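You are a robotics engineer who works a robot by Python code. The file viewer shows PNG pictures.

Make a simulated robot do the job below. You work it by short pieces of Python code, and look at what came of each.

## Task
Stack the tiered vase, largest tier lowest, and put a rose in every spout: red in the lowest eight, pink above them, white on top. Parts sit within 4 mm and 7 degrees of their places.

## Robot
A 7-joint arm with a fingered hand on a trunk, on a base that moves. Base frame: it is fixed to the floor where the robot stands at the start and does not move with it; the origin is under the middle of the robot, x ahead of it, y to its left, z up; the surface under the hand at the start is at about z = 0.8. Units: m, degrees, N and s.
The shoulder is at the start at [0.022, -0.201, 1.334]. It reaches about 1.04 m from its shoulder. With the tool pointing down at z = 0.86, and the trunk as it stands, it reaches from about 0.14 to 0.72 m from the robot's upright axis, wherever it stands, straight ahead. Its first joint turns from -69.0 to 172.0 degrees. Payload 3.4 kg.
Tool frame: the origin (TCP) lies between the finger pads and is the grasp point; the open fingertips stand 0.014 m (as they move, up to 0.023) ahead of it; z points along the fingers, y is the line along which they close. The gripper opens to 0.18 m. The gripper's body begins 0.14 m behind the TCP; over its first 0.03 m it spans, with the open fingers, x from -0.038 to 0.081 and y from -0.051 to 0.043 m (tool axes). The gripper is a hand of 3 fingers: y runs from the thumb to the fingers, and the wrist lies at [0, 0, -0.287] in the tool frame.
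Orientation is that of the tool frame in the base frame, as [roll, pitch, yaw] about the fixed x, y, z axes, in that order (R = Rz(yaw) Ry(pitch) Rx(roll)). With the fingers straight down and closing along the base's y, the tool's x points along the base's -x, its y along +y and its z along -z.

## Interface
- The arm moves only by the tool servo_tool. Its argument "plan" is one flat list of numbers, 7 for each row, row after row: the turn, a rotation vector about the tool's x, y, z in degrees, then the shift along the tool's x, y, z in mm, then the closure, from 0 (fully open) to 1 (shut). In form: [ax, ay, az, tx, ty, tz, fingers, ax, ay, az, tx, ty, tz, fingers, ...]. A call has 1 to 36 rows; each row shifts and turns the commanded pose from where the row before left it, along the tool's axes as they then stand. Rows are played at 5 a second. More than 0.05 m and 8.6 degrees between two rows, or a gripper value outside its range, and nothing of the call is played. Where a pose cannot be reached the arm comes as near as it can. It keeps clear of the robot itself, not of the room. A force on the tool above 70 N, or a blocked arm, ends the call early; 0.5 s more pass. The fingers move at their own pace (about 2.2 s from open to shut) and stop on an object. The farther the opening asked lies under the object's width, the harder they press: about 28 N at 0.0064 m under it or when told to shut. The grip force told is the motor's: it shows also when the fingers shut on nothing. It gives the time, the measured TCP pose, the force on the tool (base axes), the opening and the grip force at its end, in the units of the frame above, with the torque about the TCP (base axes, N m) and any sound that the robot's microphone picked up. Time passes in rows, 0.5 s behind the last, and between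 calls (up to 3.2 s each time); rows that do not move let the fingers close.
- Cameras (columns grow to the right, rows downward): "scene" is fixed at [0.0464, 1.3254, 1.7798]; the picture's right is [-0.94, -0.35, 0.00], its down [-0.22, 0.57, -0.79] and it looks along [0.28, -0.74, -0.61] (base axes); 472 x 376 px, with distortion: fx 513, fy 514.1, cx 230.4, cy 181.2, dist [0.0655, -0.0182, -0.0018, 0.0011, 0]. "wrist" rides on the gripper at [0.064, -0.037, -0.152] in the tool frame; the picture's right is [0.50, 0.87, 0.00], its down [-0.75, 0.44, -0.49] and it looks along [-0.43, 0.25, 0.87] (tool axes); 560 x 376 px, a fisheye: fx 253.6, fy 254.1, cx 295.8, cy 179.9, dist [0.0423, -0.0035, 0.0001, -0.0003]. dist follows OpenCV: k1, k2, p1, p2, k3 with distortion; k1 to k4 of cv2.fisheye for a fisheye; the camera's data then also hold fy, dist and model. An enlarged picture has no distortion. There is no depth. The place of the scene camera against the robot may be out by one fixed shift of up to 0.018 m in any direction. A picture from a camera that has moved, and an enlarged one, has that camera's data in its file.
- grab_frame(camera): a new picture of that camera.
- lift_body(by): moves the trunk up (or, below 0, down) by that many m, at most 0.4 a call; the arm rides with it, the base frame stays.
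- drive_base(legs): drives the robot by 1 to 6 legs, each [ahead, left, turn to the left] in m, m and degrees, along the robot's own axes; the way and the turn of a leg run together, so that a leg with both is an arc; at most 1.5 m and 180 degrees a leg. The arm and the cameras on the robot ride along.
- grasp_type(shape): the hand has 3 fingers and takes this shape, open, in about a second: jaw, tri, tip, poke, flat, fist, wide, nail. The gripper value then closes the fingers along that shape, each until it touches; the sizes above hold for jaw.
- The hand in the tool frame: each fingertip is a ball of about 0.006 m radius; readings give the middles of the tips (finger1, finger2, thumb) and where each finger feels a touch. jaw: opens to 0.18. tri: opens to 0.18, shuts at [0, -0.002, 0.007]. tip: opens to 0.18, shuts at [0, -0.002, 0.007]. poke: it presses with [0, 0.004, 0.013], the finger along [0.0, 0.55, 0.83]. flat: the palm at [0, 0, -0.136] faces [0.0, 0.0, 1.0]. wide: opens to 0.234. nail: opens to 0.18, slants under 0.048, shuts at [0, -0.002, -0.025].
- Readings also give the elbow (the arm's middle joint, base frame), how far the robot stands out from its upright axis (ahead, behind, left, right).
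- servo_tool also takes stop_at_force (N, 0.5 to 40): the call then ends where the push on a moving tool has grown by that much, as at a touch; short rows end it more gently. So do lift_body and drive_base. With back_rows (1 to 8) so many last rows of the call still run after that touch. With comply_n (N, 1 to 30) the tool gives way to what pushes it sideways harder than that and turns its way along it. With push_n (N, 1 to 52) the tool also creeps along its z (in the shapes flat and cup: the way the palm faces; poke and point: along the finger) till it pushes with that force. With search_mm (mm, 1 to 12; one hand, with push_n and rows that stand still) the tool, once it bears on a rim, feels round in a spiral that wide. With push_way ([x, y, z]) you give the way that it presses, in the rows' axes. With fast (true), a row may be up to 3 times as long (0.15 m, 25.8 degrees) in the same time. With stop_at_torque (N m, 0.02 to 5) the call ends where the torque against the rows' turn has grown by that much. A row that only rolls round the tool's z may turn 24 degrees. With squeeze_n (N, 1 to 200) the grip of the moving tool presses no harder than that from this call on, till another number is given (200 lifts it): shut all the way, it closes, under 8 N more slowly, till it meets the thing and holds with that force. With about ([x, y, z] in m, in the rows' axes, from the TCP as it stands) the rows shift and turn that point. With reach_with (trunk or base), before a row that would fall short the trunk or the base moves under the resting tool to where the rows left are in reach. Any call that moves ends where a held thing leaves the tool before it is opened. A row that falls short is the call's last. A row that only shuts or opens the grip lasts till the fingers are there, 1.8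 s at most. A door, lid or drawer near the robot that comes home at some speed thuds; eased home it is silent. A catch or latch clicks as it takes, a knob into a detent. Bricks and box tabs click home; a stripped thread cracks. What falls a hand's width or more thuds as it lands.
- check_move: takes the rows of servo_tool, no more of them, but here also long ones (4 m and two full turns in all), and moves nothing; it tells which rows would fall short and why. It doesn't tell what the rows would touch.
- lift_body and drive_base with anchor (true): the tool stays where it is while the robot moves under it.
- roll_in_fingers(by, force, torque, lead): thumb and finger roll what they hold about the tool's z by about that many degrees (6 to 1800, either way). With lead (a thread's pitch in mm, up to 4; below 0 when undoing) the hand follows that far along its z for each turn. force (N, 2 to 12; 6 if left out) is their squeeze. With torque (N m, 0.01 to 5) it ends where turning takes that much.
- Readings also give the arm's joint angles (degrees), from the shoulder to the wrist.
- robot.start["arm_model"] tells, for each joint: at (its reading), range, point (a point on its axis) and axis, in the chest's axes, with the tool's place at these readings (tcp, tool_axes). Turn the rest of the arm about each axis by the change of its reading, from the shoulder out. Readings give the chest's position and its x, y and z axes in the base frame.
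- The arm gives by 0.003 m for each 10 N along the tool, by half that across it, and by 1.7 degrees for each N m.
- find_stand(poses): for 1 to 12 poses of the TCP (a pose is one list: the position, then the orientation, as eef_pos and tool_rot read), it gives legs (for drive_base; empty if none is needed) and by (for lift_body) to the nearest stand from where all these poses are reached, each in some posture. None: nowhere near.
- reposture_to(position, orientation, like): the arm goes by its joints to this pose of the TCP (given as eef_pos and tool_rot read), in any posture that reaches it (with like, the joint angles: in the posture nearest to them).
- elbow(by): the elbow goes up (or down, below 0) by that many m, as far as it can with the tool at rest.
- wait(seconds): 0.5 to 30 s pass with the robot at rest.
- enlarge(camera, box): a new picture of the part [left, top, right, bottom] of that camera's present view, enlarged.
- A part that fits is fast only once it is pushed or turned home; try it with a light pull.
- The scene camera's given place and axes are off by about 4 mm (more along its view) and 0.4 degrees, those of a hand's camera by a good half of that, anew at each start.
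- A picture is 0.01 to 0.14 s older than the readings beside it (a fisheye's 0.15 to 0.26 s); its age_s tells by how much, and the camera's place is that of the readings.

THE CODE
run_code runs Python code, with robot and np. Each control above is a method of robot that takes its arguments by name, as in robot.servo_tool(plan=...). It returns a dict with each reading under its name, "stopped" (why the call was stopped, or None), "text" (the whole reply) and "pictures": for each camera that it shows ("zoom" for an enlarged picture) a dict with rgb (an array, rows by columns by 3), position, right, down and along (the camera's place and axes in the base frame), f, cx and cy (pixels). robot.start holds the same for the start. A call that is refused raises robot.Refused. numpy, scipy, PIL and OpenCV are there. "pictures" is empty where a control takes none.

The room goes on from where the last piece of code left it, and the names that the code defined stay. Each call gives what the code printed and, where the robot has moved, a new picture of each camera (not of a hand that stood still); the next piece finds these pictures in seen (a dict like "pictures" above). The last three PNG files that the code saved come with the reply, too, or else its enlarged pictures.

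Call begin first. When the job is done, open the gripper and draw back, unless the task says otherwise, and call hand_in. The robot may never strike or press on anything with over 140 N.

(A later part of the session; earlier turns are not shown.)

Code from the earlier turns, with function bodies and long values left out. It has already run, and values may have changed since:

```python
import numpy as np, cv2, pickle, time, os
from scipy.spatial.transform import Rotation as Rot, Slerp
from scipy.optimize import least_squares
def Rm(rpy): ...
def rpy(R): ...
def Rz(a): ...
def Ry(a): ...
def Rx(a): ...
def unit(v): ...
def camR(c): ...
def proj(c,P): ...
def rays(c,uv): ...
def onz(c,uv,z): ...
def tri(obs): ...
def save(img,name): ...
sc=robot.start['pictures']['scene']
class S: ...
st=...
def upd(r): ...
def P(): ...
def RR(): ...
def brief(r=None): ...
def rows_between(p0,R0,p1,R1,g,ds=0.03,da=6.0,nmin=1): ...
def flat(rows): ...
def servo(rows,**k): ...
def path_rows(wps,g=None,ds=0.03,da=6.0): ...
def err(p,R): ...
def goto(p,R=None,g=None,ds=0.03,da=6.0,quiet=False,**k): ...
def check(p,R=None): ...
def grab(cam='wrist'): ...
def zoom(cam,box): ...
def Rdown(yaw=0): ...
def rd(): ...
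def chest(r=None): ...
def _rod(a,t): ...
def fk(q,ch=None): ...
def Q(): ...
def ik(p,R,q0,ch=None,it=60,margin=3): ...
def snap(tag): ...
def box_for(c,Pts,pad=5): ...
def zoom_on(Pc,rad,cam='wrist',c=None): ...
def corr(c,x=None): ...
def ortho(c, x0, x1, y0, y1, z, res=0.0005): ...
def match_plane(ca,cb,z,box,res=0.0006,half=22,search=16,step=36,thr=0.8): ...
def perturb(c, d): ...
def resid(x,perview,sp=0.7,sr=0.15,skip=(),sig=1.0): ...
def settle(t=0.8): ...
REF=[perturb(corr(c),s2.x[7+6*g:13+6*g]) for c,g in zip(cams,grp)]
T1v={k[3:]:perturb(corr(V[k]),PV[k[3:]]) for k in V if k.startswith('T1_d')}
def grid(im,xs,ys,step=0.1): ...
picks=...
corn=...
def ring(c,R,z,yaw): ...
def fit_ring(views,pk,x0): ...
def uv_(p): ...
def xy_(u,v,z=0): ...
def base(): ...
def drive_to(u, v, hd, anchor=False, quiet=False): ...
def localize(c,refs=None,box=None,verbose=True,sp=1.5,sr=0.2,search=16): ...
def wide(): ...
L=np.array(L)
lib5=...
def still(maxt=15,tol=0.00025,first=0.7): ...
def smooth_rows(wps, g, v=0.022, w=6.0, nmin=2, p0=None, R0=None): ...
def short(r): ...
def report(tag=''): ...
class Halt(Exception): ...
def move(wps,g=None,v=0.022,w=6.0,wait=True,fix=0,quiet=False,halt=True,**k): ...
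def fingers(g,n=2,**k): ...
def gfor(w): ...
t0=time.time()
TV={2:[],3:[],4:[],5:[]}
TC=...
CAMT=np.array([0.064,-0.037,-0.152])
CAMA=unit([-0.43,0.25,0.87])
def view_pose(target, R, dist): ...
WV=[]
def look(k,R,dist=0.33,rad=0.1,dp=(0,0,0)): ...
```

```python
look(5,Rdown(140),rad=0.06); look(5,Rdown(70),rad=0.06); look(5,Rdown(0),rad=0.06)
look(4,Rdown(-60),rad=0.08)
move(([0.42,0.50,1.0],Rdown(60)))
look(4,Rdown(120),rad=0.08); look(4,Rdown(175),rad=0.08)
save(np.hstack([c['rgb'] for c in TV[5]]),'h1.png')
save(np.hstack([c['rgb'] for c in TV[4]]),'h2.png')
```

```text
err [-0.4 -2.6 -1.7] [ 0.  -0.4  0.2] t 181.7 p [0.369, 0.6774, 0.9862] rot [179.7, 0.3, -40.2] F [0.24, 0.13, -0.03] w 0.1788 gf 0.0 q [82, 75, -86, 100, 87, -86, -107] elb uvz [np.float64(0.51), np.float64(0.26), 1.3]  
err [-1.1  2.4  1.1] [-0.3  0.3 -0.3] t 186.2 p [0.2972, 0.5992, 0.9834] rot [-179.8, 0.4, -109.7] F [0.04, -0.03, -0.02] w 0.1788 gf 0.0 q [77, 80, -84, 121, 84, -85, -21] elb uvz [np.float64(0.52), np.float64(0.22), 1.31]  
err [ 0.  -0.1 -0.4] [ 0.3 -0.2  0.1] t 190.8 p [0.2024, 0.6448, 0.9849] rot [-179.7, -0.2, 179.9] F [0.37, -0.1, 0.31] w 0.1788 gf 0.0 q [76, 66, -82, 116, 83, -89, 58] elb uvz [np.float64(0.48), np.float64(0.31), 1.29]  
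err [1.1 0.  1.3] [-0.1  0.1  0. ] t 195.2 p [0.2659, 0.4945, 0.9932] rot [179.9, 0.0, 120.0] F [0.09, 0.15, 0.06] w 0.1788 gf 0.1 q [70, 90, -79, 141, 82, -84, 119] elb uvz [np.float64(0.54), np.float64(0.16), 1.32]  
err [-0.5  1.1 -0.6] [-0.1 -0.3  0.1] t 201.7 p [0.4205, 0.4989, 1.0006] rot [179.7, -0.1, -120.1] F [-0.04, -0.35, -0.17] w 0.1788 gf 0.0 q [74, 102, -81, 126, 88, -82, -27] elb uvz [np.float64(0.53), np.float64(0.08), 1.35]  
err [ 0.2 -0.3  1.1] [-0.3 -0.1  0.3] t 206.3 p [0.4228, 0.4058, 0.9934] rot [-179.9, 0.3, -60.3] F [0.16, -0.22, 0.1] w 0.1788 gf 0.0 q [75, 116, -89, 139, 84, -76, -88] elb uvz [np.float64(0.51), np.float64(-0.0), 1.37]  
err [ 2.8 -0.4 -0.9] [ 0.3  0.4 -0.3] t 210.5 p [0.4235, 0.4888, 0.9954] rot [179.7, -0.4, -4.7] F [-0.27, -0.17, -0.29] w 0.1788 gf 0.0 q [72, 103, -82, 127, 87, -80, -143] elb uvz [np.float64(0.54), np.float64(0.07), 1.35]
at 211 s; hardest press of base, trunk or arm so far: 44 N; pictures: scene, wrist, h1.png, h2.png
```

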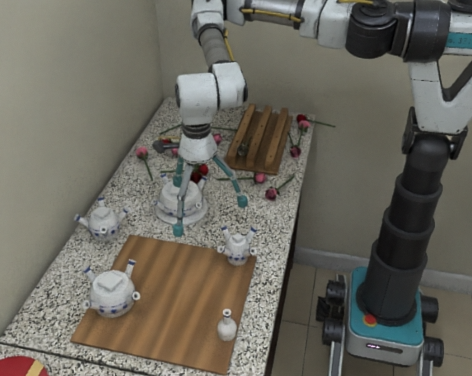

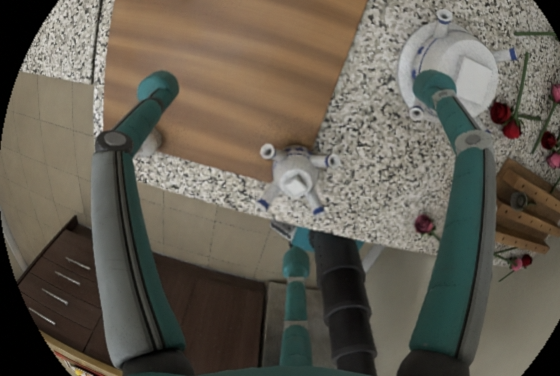

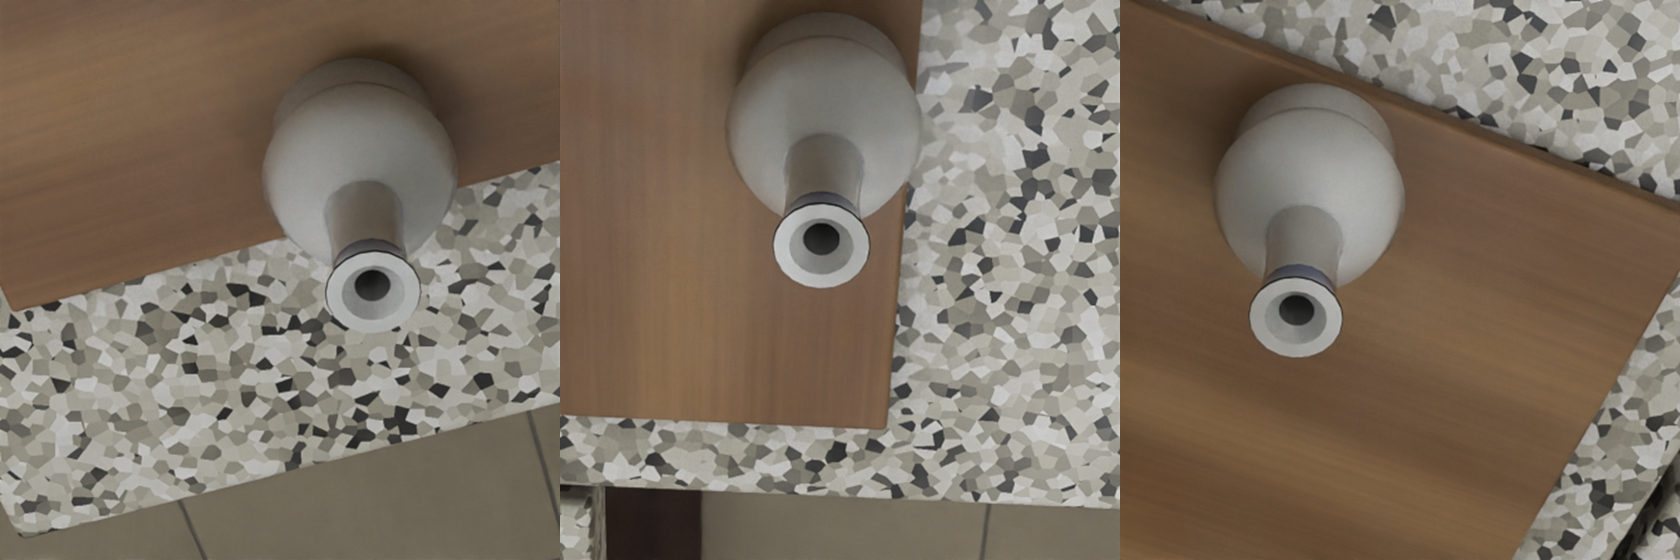

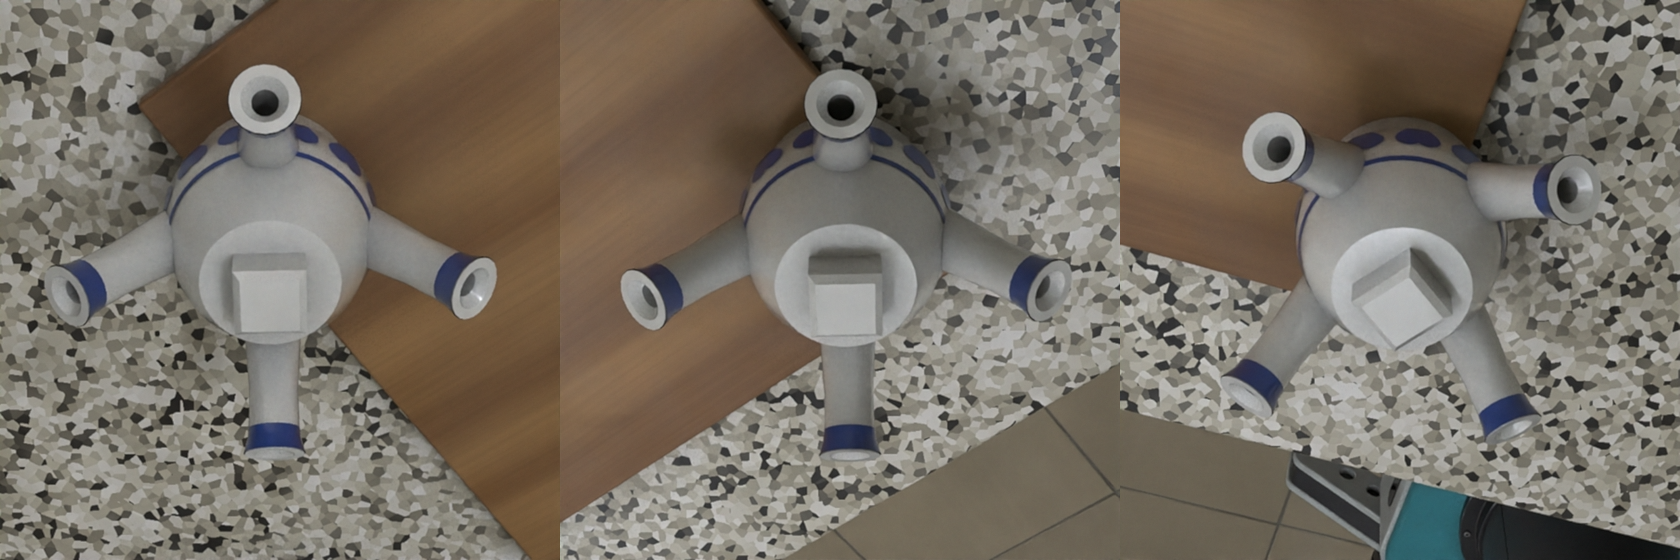

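```python
TVc={k:{i:corr(c) for i,c in enumerate(L)} for k,L in TV.items()}; TVc[1]=T1v
PK={1:(picks,corn),
2:({0:[(188,120),(473,250),(74,369)],1:[(74,159),(405,140)],2:[(313,56),(48,227),(475,303)],3:[(171,79),(490,170)]},
   {0:[(199,290),(303,259),(333,348),(238,376)],1:[(247,229),(328,292),(255,365),(182,305)],2:[(222,222),(329,234),(309,329),(207,313)],3:[(212,256),(312,207),(358,292),(267,338)]}),
3:({0:[(374,94),(90,221),(485,343)],1:[(202,90),(488,217),(88,341)],2:[(363,94),(66,198),(452,351)]},
   {0:[(236,278),(318,247),(354,313),(275,343)],1:[(260,245),(339,276),(302,341),(225,311)],2:[(213,269),(294,244),(323,311),(244,335)]}),
4:({0:[(265,99),(69,296),(474,288)],1:[(281,104),(84,299),(490,290)],2:[(154,147),(455,189)]},
   {0:[(239,282),(301,280),(301,330),(242,331)],1:[(255,284),(315,284),(315,334),(257,334)],2:[(288,280),(323,316),(280,346),(244,311)]})}
TC[1]=np.array([0.5634,0.3133,0.85]); G={}
for k in (1,2,3,4):
    a=min([fit_ring(TVc[k],PK[k][0],[TC[k][0],TC[k][1],0.07,0.87,y]) for y in (10,40,70)],key=lambda t:t[1])
    b=min([fit_ring(TVc[k],PK[k][1],[a[0][0],a[0][1],0.02,0.88,y]) for y in (10,40,70)],key=lambda t:t[1])
    print(k,a,b); G[k]=dict(c=a[0][:2],R=a[0][2],z=a[0][3],yaw=a[0][4]%90,bd=b[0][2],bz=b[0][3],byaw=b[0][4]%90)
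print(tri([(TVc[5][0],(373,292)),(TVc[5][1],(262,245)),(TVc[5][2],(176,317))]))
def circle(c,n,r,N=48):
    n=unit(n); a=unit(np.cross(n,[0.3,0.1,1.0] if abs(n[2])<0.99 else [1,0,0])); b=np.cross(n,a); t=np.linspace(0,2*np.pi,N,endpoint=False)
    return np.array(c)+r*(np.outer(np.cos(t),a)+np.outer(np.sin(t),b))
def draw(c,curves,col=(255,0,0),scale=1,im=None):
    if im is None: im=cv2.resize(c['rgb'],None,fx=scale,fy=scale,interpolation=cv2.INTER_CUBIC) if scale!=1 else c['rgb'].copy()
    im=np.ascontiguousarray(im)
    for cv_ in curves:
        uv=(proj(c,cv_)+0.5)*scale-0.5
        if np.abs(uv).max()>1e4: continue
        if len(uv)==1: cv2.circle(im,tuple(np.round(uv[0]*16).astype(int)),2*16,col,1,cv2.LINE_AA,4)
        else: cv2.polylines(im,[np.round(uv*16).astype(np.int32)],len(uv)>2,col,1,cv2.LINE_AA,4)
    return im
```

```text
1 (array([   0.5634,    0.3133,    0.0869,    0.8698, -300.2271]), np.float64(0.5372921507777567)) (array([ 0.5632,  0.3136,  0.0326,  0.8765, 60.1808]), np.float64(1.432656363042513))
2 (array([   0.5653,    0.6816,    0.0749,    0.8782, -281.4078]), np.float64(1.4372226217507547)) (array([ 0.565 ,  0.6822,  0.0261,  0.8834, 34.156 ]), np.float64(1.919764707436511))
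3 (array([   0.714 ,    0.4797,   -0.0651,    0.8705, -234.7786]), np.float64(1.505623771710944)) (array([ 0.7142,  0.4798,  0.0183,  0.8775, 34.9379]), np.float64(1.6836638627034712))
4 (array([  0.3436,   0.4484,   0.0562,   0.8784, -28.6699]), np.float64(0.4674859631866539)) (array([ 0.3436,  0.4484,  0.0111,  0.8862, 16.7597]), np.float64(1.1560465732583711))
(array([0.2865, 0.6703, 0.8833]), array([0.1697, 0.2499, 0.1518]))
at 211 s; hardest press of base, trunk or arm so far: 44 N; pictures: none, as the robot has not moved
```

```python
from scipy.ndimage import map_coordinates
def chan(c,kind):
    key='_'+kind
    if key not in c:
        I=c['rgb'].astype(np.float32)
        c[key]=cv2.GaussianBlur({'g':I.mean(2),'b':I[...,2]-I[...,0],'gr':I[...,1]-0.5*(I[...,0]+I[...,2])}[kind],(0,0),0.8)
    return c[key]
def snapc(c,pts,tans,kind,pol,w,ref=None,thr=2.0):
    # pol>0: channel rises away from ref point
    uv=proj(c,pts); t=proj(c,pts+tans*1e-4)-uv; t/=np.linalg.norm(t,axis=1)[:,None]+1e-12; n=np.stack([-t[:,1],t[:,0]],1)
    if ref is not None: n*=np.sign(((uv-proj(c,ref))*n).sum(1))[:,None]
    s=np.arange(-w-1,w+1.01,0.25); X=uv[:,None,:]+n[:,None,:]*s[None,:,None]; h,wd=c['rgb'].shape[:2]
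    ok=(X[...,0].min(1)>0)&(X[...,0].max(1)<wd-1)&(X[...,1].min(1)>0)&(X[...,1].max(1)<h-1)
    v=map_coordinates(chan(c,kind),[X[...,1],X[...,0]],order=1); g=(v[:,4:]-v[:,:-4]); g=np.abs(g) if pol==0 else g*pol
    k=g.argmax(1); ok&=(g.max(1)>thr)&(k>0)&(k<g.shape[1]-1)
    return uv+n*s[k+2][:,None],n,ok
def circ_t(c,n,r,N=32):
    p=circle(c,n,r,N); return p,np.cross(unit(n),(p-c)/r)
def spout(c,R,z,az,tilt):
    a=np.radians(az); t=np.radians(tilt); return np.array([c[0]+R*np.cos(a),c[1]+R*np.sin(a),z]),np.array([np.sin(t)*np.cos(a),np.sin(t)*np.sin(a),np.cos(t)])
def spout_curves(x,c):
    cx,cy,R,z,yaw,tilt,ro,rf,rb,db,r0,s0=x; out=[]
    for j in range(4):
        p,a=spout((cx,cy),R,z,yaw+90*j,tilt); vd=unit(np.array(c['position'])-p); f=vd@a
        if f>0.25: out.append(('o',j,*circ_t(p,a,ro),p)); 
        if f>0.45: out.append(('f',j,*circ_t(p,a,rf),p))
        if f>0.93: out.append(('b',j,*circ_t(p-a*db,a,rb),p-a*db))
        if f<0.85: out.append(('l',j,*circ_t(p-a*s0,a,r0),p))
    return out
def fit_edges(views,curvef,x0,xs,spec,ws=(5,3,2,2),prior=None):
    x=np.array(x0,float); x0=x.copy()
    for w in ws:
        obs=[]
        for vi,c in enumerate(views):
            for name,j,pts,tans,ref in curvef(x,c):
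                kind,pol,vis=spec[name]; q,n,ok=snapc(c,pts,tans,kind,pol,w,ref)
                if vis:
                    rad=pts-pts.mean(0); rad/=np.linalg.norm(rad,axis=1)[:,None]; vd=unit(np.array(c['position'])-pts.mean(0)); ok&=(rad@vd>vis)
                obs.append((vi,name,j,q,n,ok))
        def f(y):
            cur=[{(nm,j):p for nm,j,p,t,r in curvef(y,c)} for c in views]; out=[]
            for vi,name,j,q,n,ok in obs:
                if (name,j) in cur[vi]: out.append((((proj(views[vi],cur[vi][name,j])-q)*n).sum(1))[ok])
                else: out.append(np.zeros(ok.sum()))
            out.append((y-x0)/np.array(xs)*0.3)
            return np.concatenate(out)
        s=least_squares(f,x,x_scale=xs,loss='soft_l1',f_scale=0.7,diff_step=None,max_nfev=15); x=s.x
    return x,np.median(np.abs(s.fun)),len(s.fun)
SPEC={'o':('g',0,None),'f':('g',0,None),'b':('g',1,None),'l':('b',-1,0.25)}
ims=[]
for k in (1,2,3,4):
    g=G[k]; views=list(TVc[k].values())
    x,res,n=fit_edges(views,spout_curves,[*g['c'],abs(g['R']),g['z'],g['yaw'],42,0.0095,0.006,0.0035,0.005,0.0075,0.008],[1e-3]*4+[1,2]+[1e-3]*6,SPEC,ws=(6,4,3,2,2))
    print(k,x.round(4).tolist(),res,n); g['sx']=x
    c=views[3 if k==1 else 1]; ims.append(draw(c,[p for _,_,p,_,_ in spout_curves(x,c)],scale=1.5))
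save(np.vstack([np.hstack(ims[:2]),np.hstack(ims[2:])]),'h1.png')
```

```text
1 [0.5635, 0.3131, 0.0873, 0.8705, 59.7285, 38.567, 0.0091, 0.006, 0.0034, 0.0032, 0.0078, 0.0077] 0.2649801341397475 1808
2 [0.5659, 0.6823, 0.0756, 0.8788, 78.6865, 39.2143, 0.0091, 0.0061, 0.0035, 0.005, 0.008, 0.0077] 0.5078191508435153 657
3 [0.7141, 0.4799, 0.0657, 0.8699, 35.3337, 40.2155, 0.0092, 0.0061, 0.0035, 0.005, 0.0076, 0.0079] 0.8224214178649467 438
4 [0.3436, 0.4484, 0.0564, 0.8786, 61.5297, 38.8975, 0.0091, 0.0061, 0.0035, 0.0033, 0.0079, 0.0078] 0.5351793779202731 723
at 211 s; hardest press of base, trunk or arm so far: 44 N; pictures: h1.png
```

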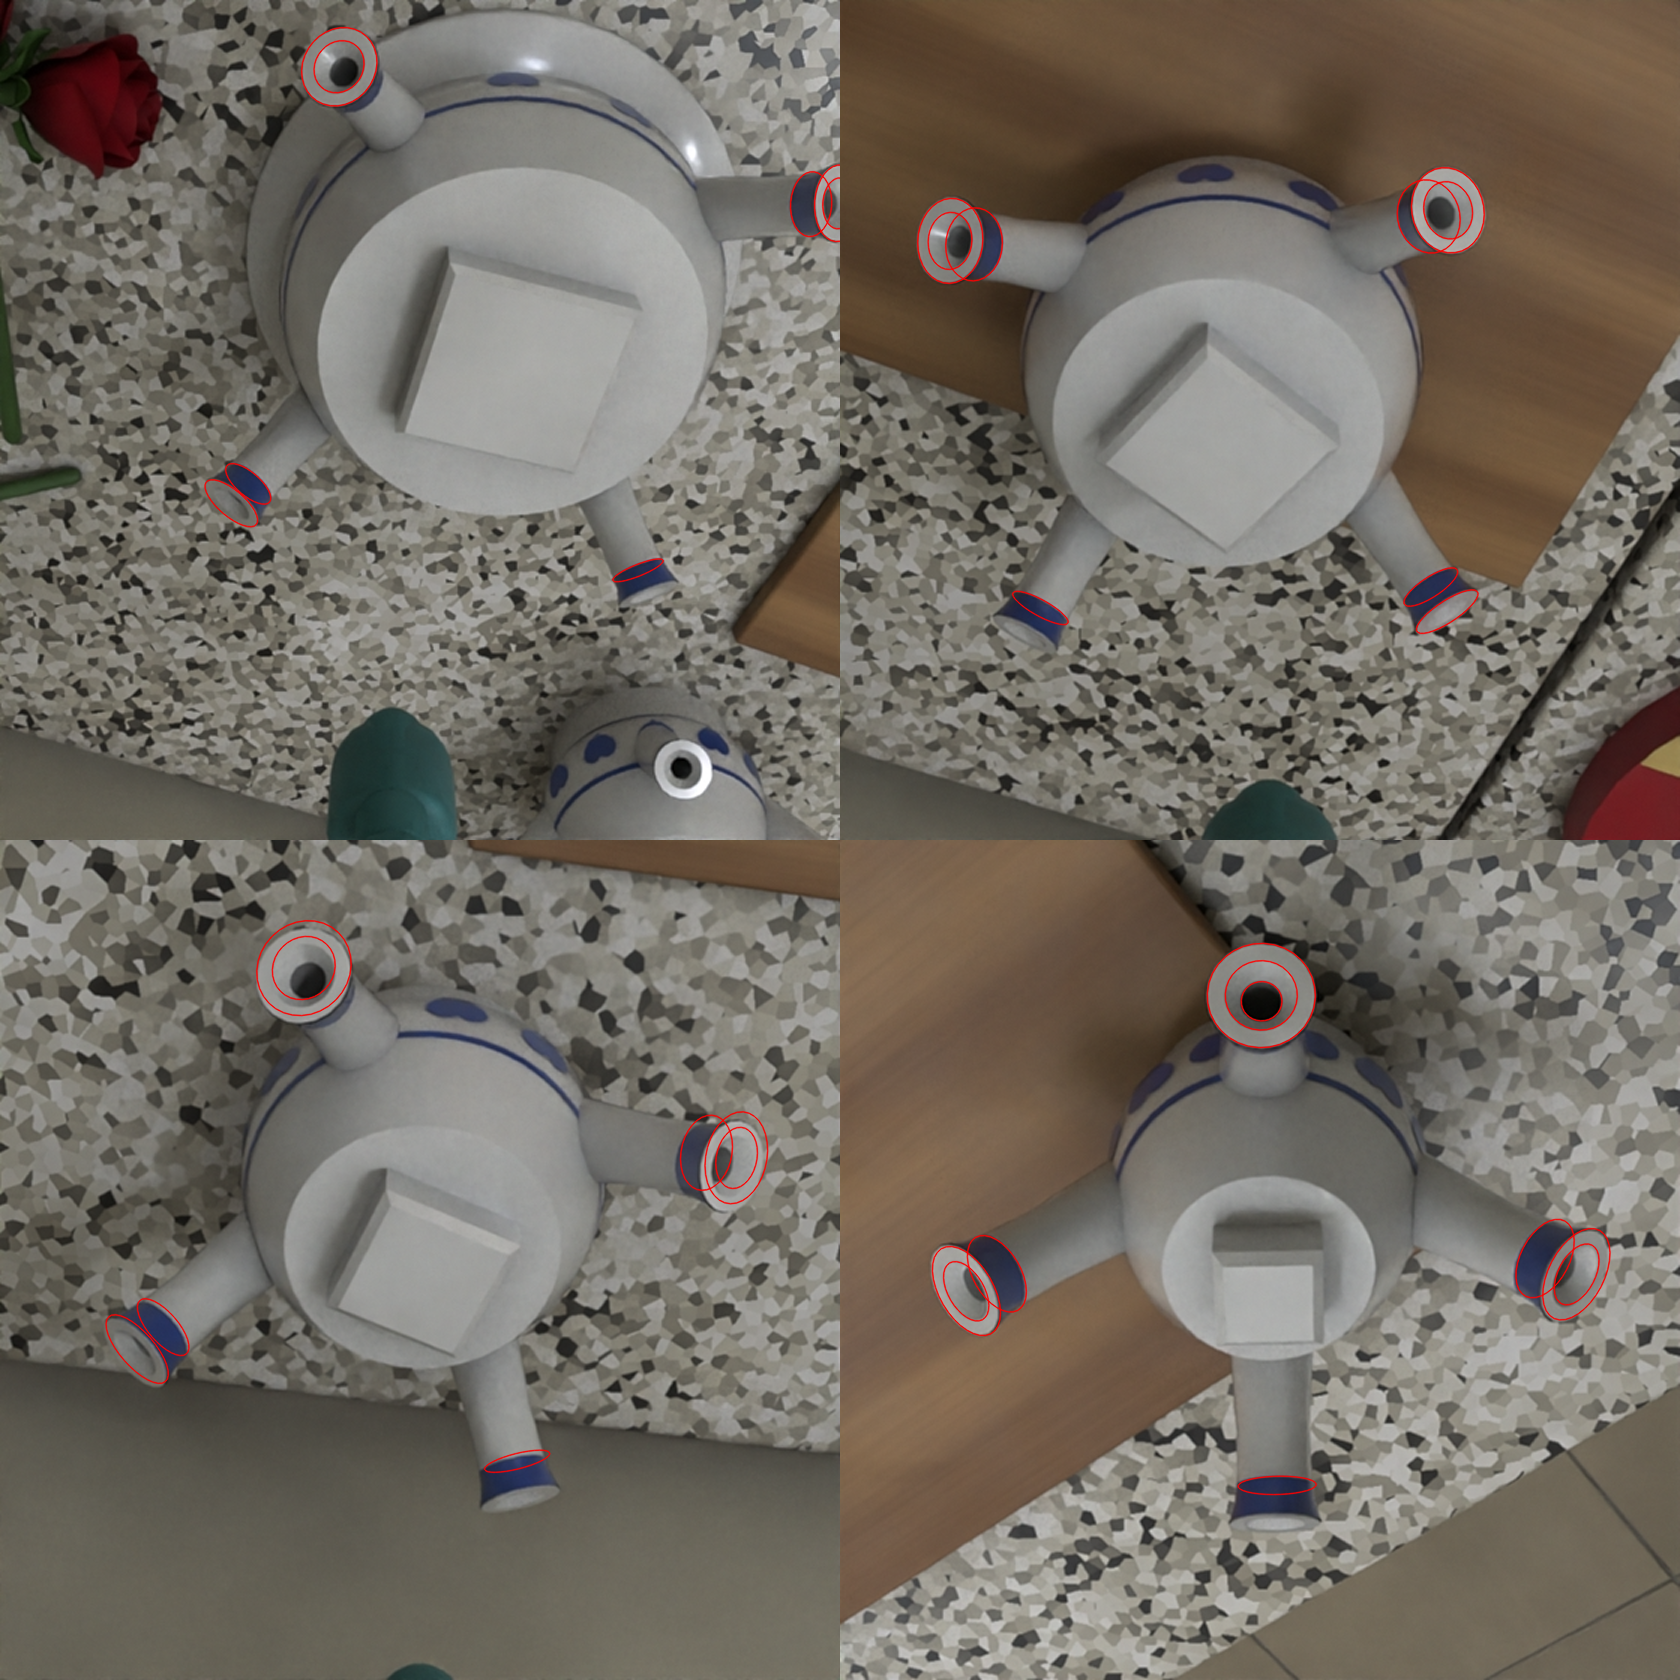

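```python
ims=[]
init={1:(0.049,0.866,0.061,0.843),2:(0.039,0.874,0.05,0.852),3:(0.028,0.866,0.04,0.843),4:(0.019,0.875,0.031,0.852)}
def top_curves_for(cxy):
    def f(x,c):
        p=np.array([cxy[0],cxy[1],x[1]]); p2=np.array([cxy[0],cxy[1],x[3]])
        return [('t',0,*circ_t(p,[0,0,1],x[0],64),p),('bl',0,*circ_t(p2,[0,0,1],x[2],96),p2+[0,0,0.03])]
    return f
SPEC.update({'t':('g',0,None),'bl':('b',1,0.2)})
for k in (1,2,3,4):
    g=G[k]; views=list(TVc[k].values()); f=top_curves_for(g['sx'][:2])
    x,res,n=fit_edges(views,f,init[k],[3e-3]*4,SPEC,ws=(10,8,6,4,3,2)); print(k,x,res,n); g['top']=x
    c=views[5 if k==1 else 2]; ims.append(draw(c,[p for _,_,p,_,_ in f(x,c)]))
save(np.vstack([np.hstack(ims[:2]),np.hstack(ims[2:])]),'h1.png')
# side views from the scene camera, as seen on a vertical plane through each part
def side(c,ctr,half=0.1,z0=0.79,z1=0.91,res=0.0003):
    d=np.array(ctr)-np.array(c['position']); d[2]=0; d=unit(d); e=np.array([d[1],-d[0],0])
    ss=np.arange(-half,half,res); zs=np.arange(z1,z0,-res); Sg,Zg=np.meshgrid(ss,zs)
    Pw=np.array([ctr[0],ctr[1],0])+Sg[...,None]*e+Zg[...,None]*np.array([0,0,1.])
    uv=proj(c,Pw.reshape(-1,3)).reshape(Sg.shape+(2,)).astype(np.float32)
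    im=cv2.remap(c['rgb'],uv[...,0],uv[...,1],cv2.INTER_CUBIC)
    for z in np.arange(np.ceil(z0*100)/100,z1,0.01):
        i=int((z1-z)/res); cv2.line(im,(0,i),(12,i),(255,255,0),1); cv2.putText(im,'%.2f'%z,(14,i+4),0,0.35,(255,255,0),1)
    for s in np.arange(-half,half+1e-9,0.01):
        j=int((s+half)/res); cv2.line(im,(j,0),(j,16 if abs(s)<1e-6 else 8),(255,255,0),1)
    return im
```

```text
1 [0.0508 0.8661 0.0607 0.8432] 0.24994909256124379 865
2 [0.0391 0.8744 0.0491 0.8521] 0.44457772715581806 285
3 [0.0289 0.866  0.0386 0.8411] 0.8720533749574335 181
4 [0.02   0.8741 0.03   0.8514] 0.7511631331727494 268
at 211 s; hardest press of base, trunk or arm so far: 44 N; pictures: h1.png
```

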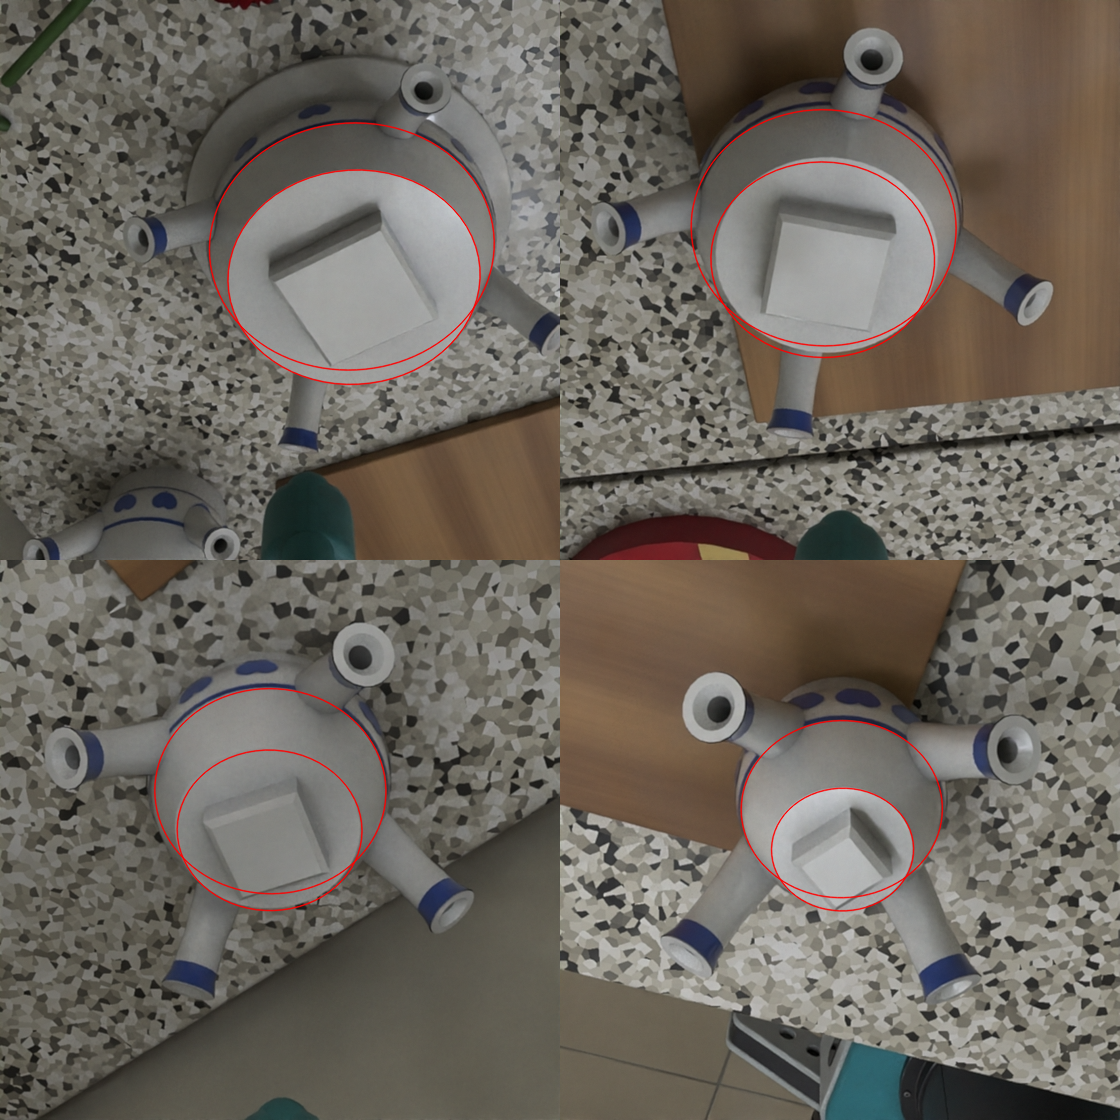

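```python
def R_look(az,el,roll=0):
    # tool orientation whose camera looks along azimuth az, el degrees below the horizon, upside as at the start
    R0=Rdown(az-30.2); a=R0@CAMA; el0=np.degrees(np.arcsin(-a[2])); ax=unit(np.cross([0,0,1],a))
    return Rot.from_rotvec(np.radians(el-el0)*ax).as_matrix()@R0
for k,az,el,d in [(2,75,25,0.3),(3,20,25,0.3),(2,60,25,0.3),(5,110,25,0.3),(4,150,25,0.3)]:
    R=R_look(az,el); p=view_pose(TC[k],R,d); q,ok=ik(p,R,Q()); print(k,(R@CAMA).round(2),p.round(3),'wrist',(p-R[:,2]*0.287).round(3),'cam',(p+R@CAMT).round(3),ok,q.round(0))
```

```text
2 [ 0.23  0.88 -0.42] [0.528 0.57  0.905] wrist [0.485 0.41  1.14 ] cam [0.49  0.427 0.987] True [  90.  109. -127.  117.   32.  -33.    4.]
3 [ 0.85  0.31 -0.42] [0.604 0.438 0.895] wrist [0.448 0.381 1.13 ] cam [0.464 0.387 0.977] False [ -58.  144.  -53.  108.  -39.  -25. -169.]
2 [ 0.45  0.78 -0.42] [0.498 0.583 0.905] wrist [0.415 0.439 1.14 ] cam [0.424 0.455 0.987] True [  92.  103. -131.  121.   23.  -49.   31.]
5 [-0.31  0.85 -0.42] [0.322 0.574 0.895] wrist [0.379 0.418 1.13 ] cam [0.373 0.434 0.977] True [  77.  101. -122.  128.   27.  -25.   -9.]
4 [-0.78  0.45 -0.42] [0.452 0.388 0.905] wrist [0.596 0.305 1.14 ] cam [0.58  0.314 0.987] True [  77.  121. -108.  111.  127.  -50. -146.]
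at 211 s; hardest press of base, trunk or arm so far: 44 N; pictures: none, as the robot has not moved
```

```python
p=np.array([0.29,0.76,1.2]); d=unit(p-sc['position']); zt=unit(-(np.array([0,0,1.])-d[2]*d))
for sgn in (1,-1):
    xt=sgn*d; R=np.stack([xt,np.cross(zt,xt),zt],1); print(sgn,rpy(R),ik(p,R,Q()),check(p,R))
```

```text
1 [180.      43.2825 -66.6914] (array([ 82.583 ,  85.9553, -71.1728, 116.674 ,  81.9389, -58.7201, -71.997 ]), True) every row is in reach
fingertips at the last pose, as now bent (base frame): [[0.27, 0.69, 1.138], [0.222, 0.8, 1.253], [0.378, 0.802, 1.196]]
-1 [180.     -43.2825 113.3086] (array([ -12.1142,  137.1265,  -23.3946,  109.6658,   20.1643,   13.9729, -169.    ]), True) every row is in reach
fingertips at the last pose, as now bent (base frame): [[0.311, 0.838, 1.253], [0.358, 0.727, 1.139], [0.202, 0.726, 1.196]]
at 211 s; hardest press of base, trunk or arm so far: 44 N; pictures: scene, wrist
```

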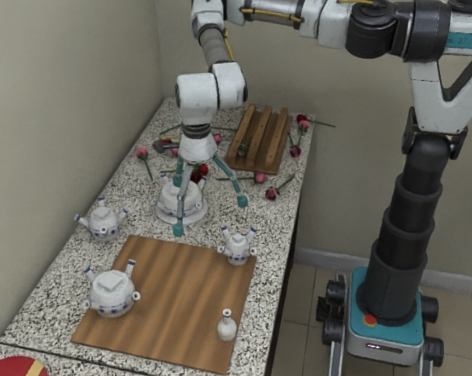

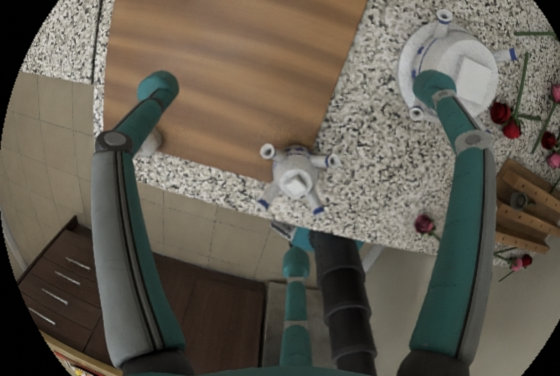

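```python
xt=d; R=np.stack([xt,np.cross(zt,xt),zt],1)
move([([0.40,0.55,1.08],RR()),(p,R)],g=0.0)
def toolview(c,y0=-0.12,y1=0.07,z0=-0.17,z1=0.03,res=0.0004,off=np.zeros(3)):
    ys=np.arange(y0,y1,res); zs=np.arange(z0,z1,res); Y,Z=np.meshgrid(ys,zs)
    Pw=c['tcp']+off+Y[...,None]*c['R'][:,1]+Z[...,None]*c['R'][:,2]
    uv=proj(c,Pw.reshape(-1,3)).reshape(Y.shape+(2,)).astype(np.float32)
    return cv2.remap(c['rgb'],uv[...,0],uv[...,1],cv2.INTER_CUBIC),ys,zs
HS=[]
def hshot(tag):
    c=zoom_on(P()+RR()@[0,-0.025,-0.06],0.11,cam='scene'); c['tag']=tag; c['ft']=st.r['fingertips']; c['w']=st.r['gripper_width']; HS.append(c)
for g in (0.0,0.3,0.45,0.6,0.75,0.87,0.97):
    fingers(g); settle(0.6); hshot('jaw %.2f'%g)
upd(robot.grasp_type(shape='nail'))
for g in (0.76,0.87,0.97):
    fingers(g); settle(1.0); hshot('nail %.2f'%g)
def hgrid(off=np.zeros(3)):
    ims=[]
    for c in HS:
        im,ys,zs=toolview(c,off=off); im=np.ascontiguousarray(im)
        for y in np.arange(-0.12,0.07,0.02): j=int((y-ys[0])/0.0004); cv2.line(im,(j,0),(j,im.shape[0]),(255,255,0) if abs(y)<1e-6 else (120,120,60),1)
        for z in np.arange(-0.16,0.03,0.02): i=int((z-zs[0])/0.0004); cv2.line(im,(0,i),(im.shape[1],i),(255,255,0) if abs(z)<1e-6 else (120,120,60),1)
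        t=c['ft'][2]; cv2.circle(im,(int((t[1]-ys[0])/0.0004),int((t[2]-zs[0])/0.0004)),15,(255,0,0),1)
        cv2.putText(im,c['tag']+' w %.3f'%c['w'],(5,15),0,0.5,(255,255,255),1); ims.append(im)
    return ims
ims=hgrid(); save(np.vstack([np.hstack(ims[:3]),np.hstack(ims[3:6])]),'h1.png'); save(np.vstack([np.hstack(ims[6:8]),np.hstack(ims[8:10])]),'h2.png')
```

```text
err [-2.9  0.8  0.2] [-0.3 -0.3  0.1] t 216.5 p [0.2929, 0.7592, 1.1998] rot [179.8, 43.7, -66.9] F [-0.26, 0.02, -0.34] w 0.1788 gf 0.1 q [74, 87, -62, 118, 81, -58, -72] elb uvz [np.float64(0.54), np.float64(0.18), 1.33]
at 238 s; hardest press of base, trunk or arm so far: 44 N; pictures: scene, wrist, h1.png, h2.png
```

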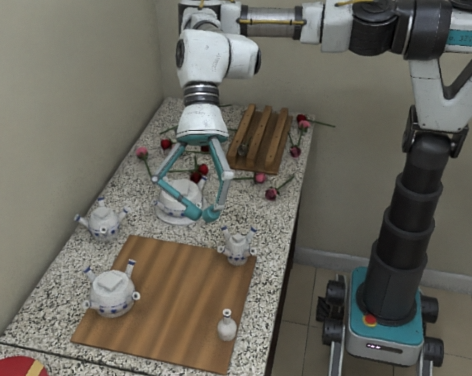

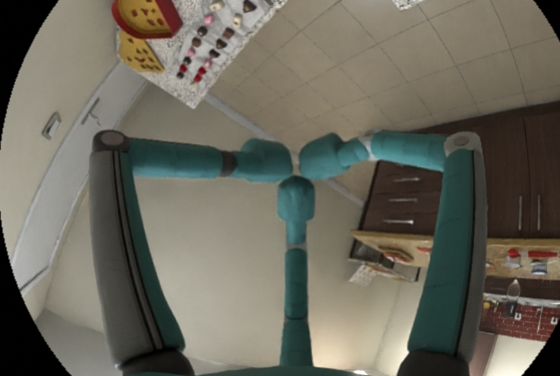

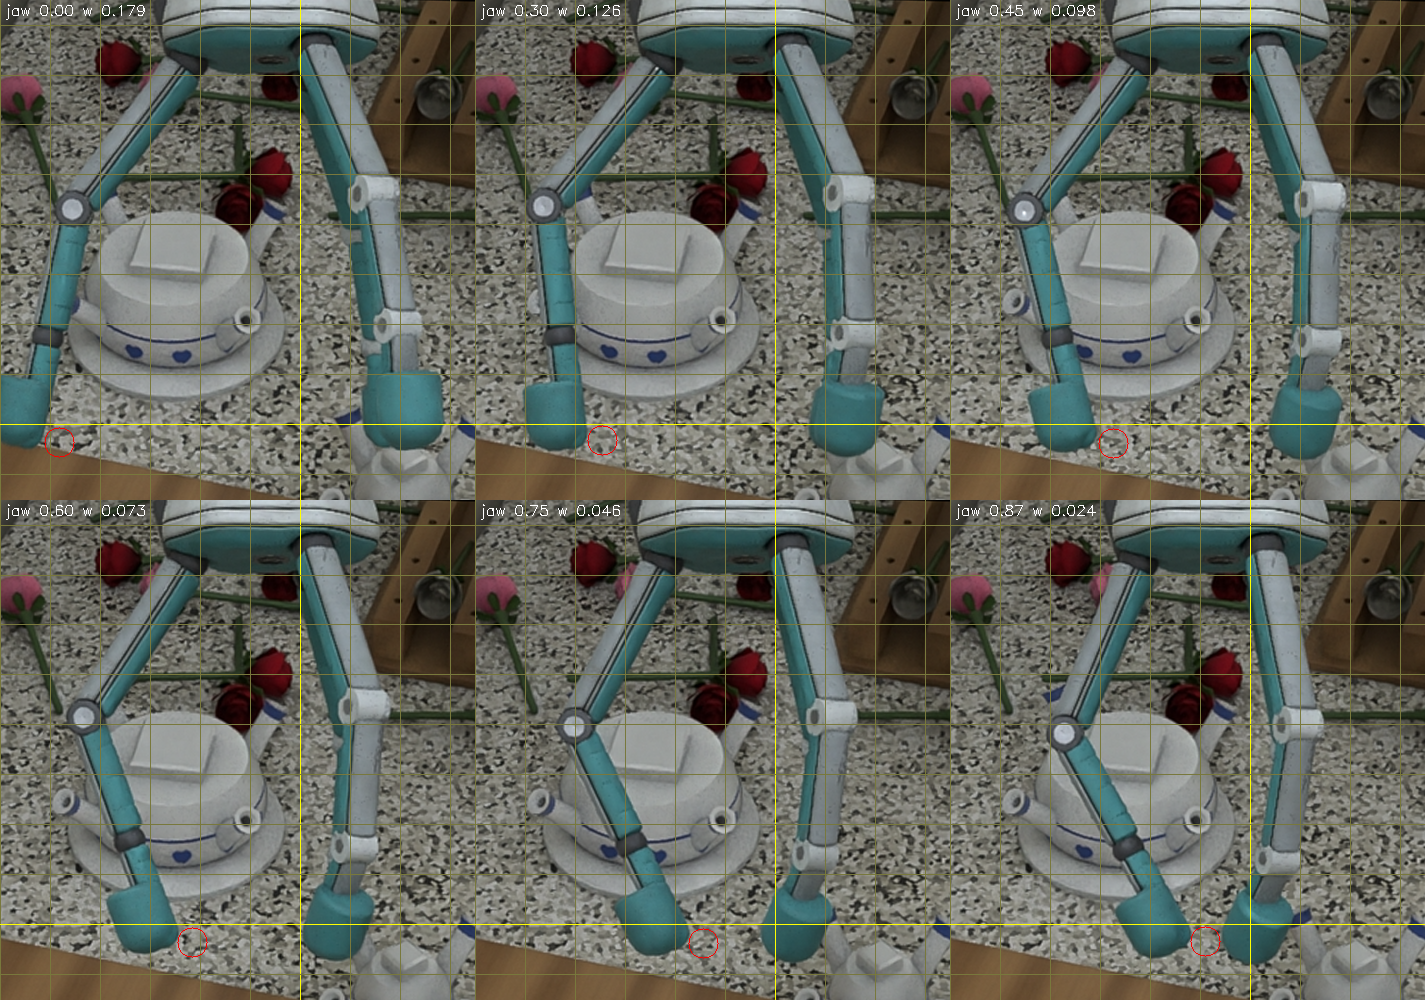

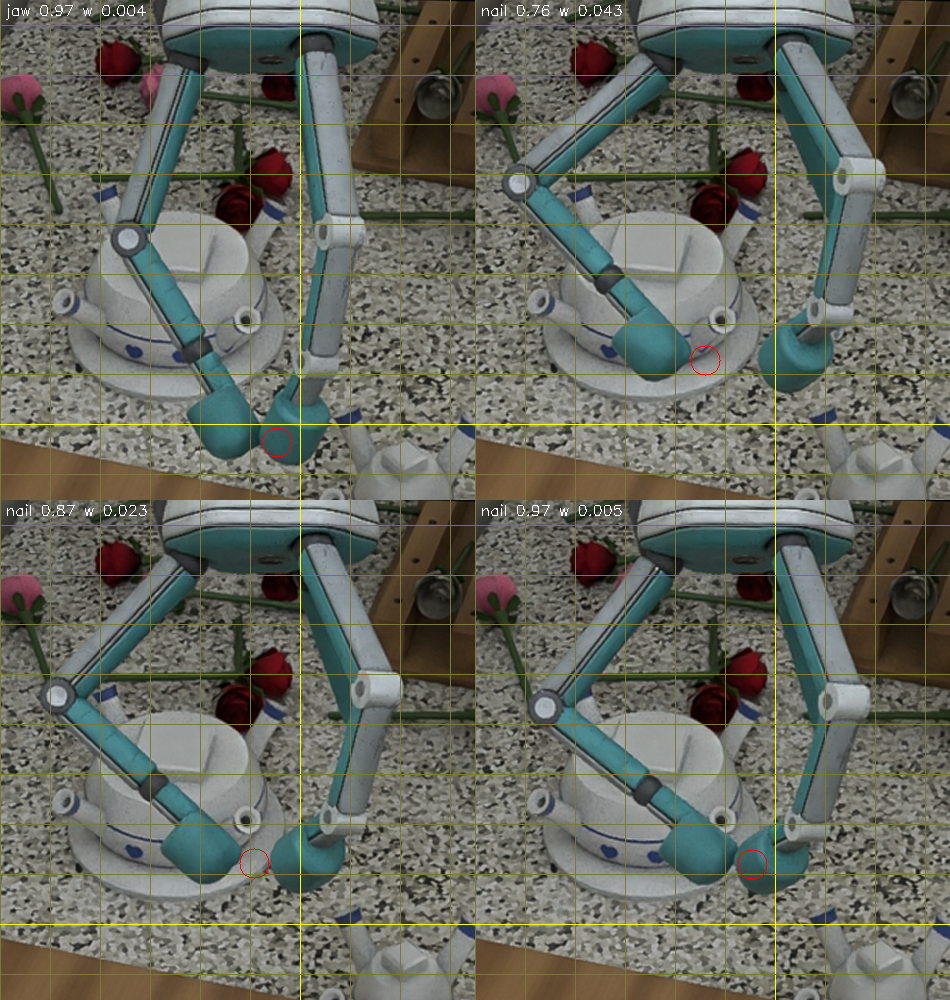

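```python
def report(tag=''):
    r=st.r; e=uv_(r['elbow'])
    extra=[l for l in r['text'].split('\n') if l.split(':')[0] not in ('clock','eef_pos','tool_rot','contact_force','mean force','moment','gripper_width','gripper_force','shape','fingertips','joint angles','elbow',"joints allow a turn about the tool's z of",'trunk travel left (down, up)','robot x, y, heading','stands out','chest position','chest axes') and l!='hardest press of base, trunk or arm so far: 44 N']
    print(tag,'t',r['clock'],'p',r['eef_pos'],'rot',r['tool_rot'],'F',r.get('mean force',r['contact_force']),'w',r['gripper_width'],'gf',r['gripper_force'],'q',np.round(r['joint angles']).astype(int).tolist(),'elb(%.2f %.2f %.2f)'%(e[0],e[1],r['elbow'][2]),r['stopped'] or '',extra or '')
upd(robot.grasp_type(shape='jaw')); st.g=0.0; fingers(0.0)
TC[2]=np.array([0.5659,0.6823,0.845])
R=R_look(55,22); p=view_pose(TC[2],R,0.30)+[0,0,0.04]
print(p,check(p,R))
move([(p+[0,0,0.1],R)]); move((p,R),v=0.012)
z=zoom_on(TC[2],0.09); z['w']=len(WV); WV.append(wide()); TV[2].append(z)
save(side(corr(z),TC[2],0.09,0.80,0.90,0.0002),'h1.png'); save(z['rgb'],'h2.png')
d_=TC[2]-z['position']; print(np.degrees(np.arcsin(-unit(d_)[2])))
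```

```text
[0.4937 0.579  0.9238] every row is in reach
fingertips at the last pose, as now bent (base frame): [[0.407, 0.599, 0.89], [0.54, 0.644, 0.979], [0.543, 0.503, 0.89]]
err [-0.4  0.  -2.4] [-0.   0.4  0. ] t 244.7 p [0.4941, 0.579, 1.0262] rot [158.5, 32.7, -161.5] F [0.0, -0.1, 0.19] w 0.1799 gf 0.1 q [64, 108, -92, 133, 32, -59, 33] elb(0.53 0.05 1.37)  
err [1.3 1.6 0.5] [ 0.3 -0.1  0. ] t 248.6 p [0.4924, 0.5774, 0.9233] rot [158.7, 32.2, -161.4] F [0.12, -0.07, 0.02] w 0.1799 gf 0.0 q [61, 101, -106, 124, 16, -52, 47] elb(0.54 0.09 1.35)  
28.713987451398886
at 249 s; hardest press of base, trunk or arm so far: 44 N; pictures: scene, wrist, h1.png, h2.png
```

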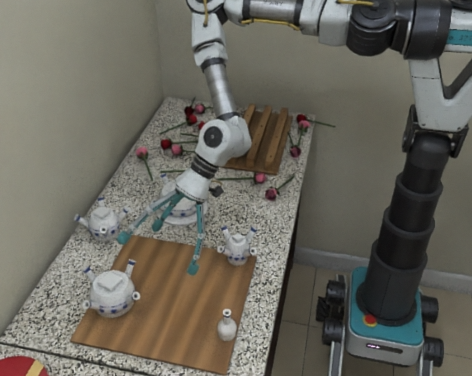

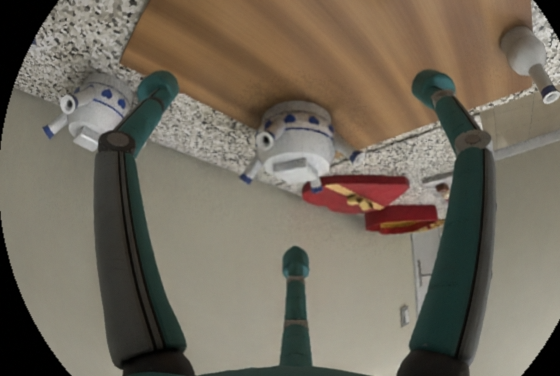

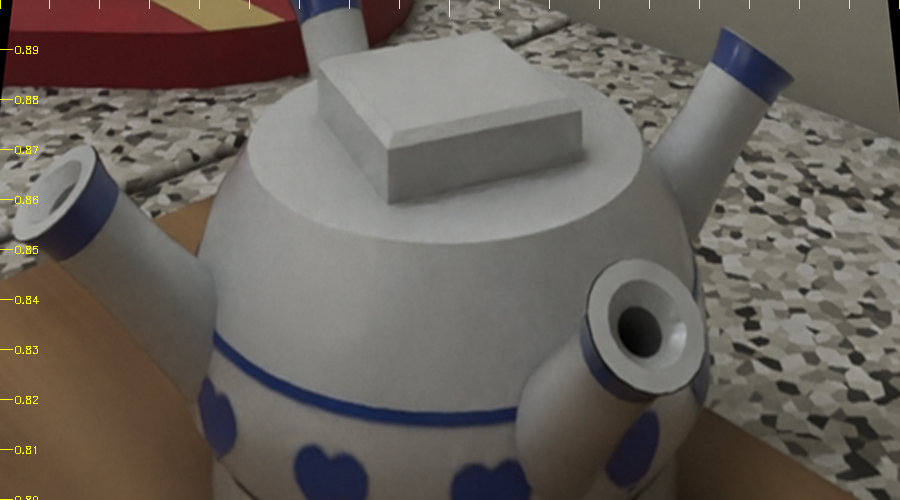

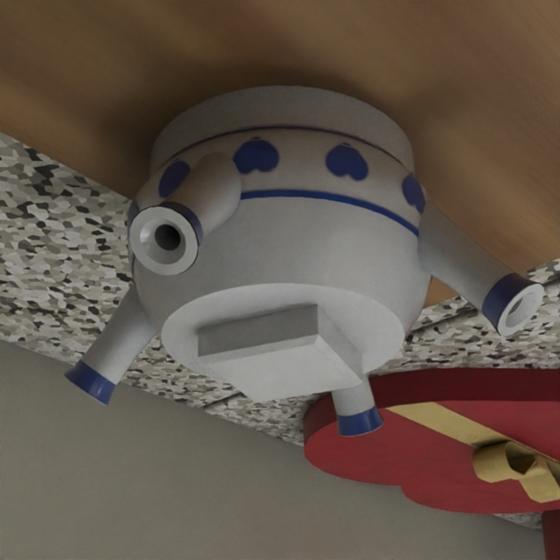

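```python
zc=corr(TV[2][-1]); c2=G[2]['sx'][:2]
prof=[(0.047,0.8105),(0.047,0.8265),(0.0505,0.842),(0.0491,0.8521),(0.0395,0.8728)]
im=draw(zc,[circle([*c2,z],[0,0,1],r) for r,z in prof],scale=1.6)
z3=zoom_on([0.714,0.48,0.84],0.08); z5=zoom_on([0.2865,0.6703,0.845],0.05)
im3=draw(corr(z3),[circle([0.714,0.48,z],[0,0,1],r) for r,z in [(0.036,0.802),(0.036,0.818),(0.04,0.834),(0.029,0.865)]],scale=1.6)
im5=draw(corr(z5),[circle([0.2865,0.6703,z],[0,0,1],r) for r,z in [(0.018,0.8105),(0.018,0.8265),(0.021,0.84),(0.009,0.8833)]],scale=1.0)
save(im[::-1,::-1],'h1.png'); save(im3[::-1,::-1],'h2.png'); save(im5[::-1,::-1],'h3.png')
```

```text
at 249 s; hardest press of base, trunk or arm so far: 44 N; pictures: h1.png, h2.png, h3.png
```

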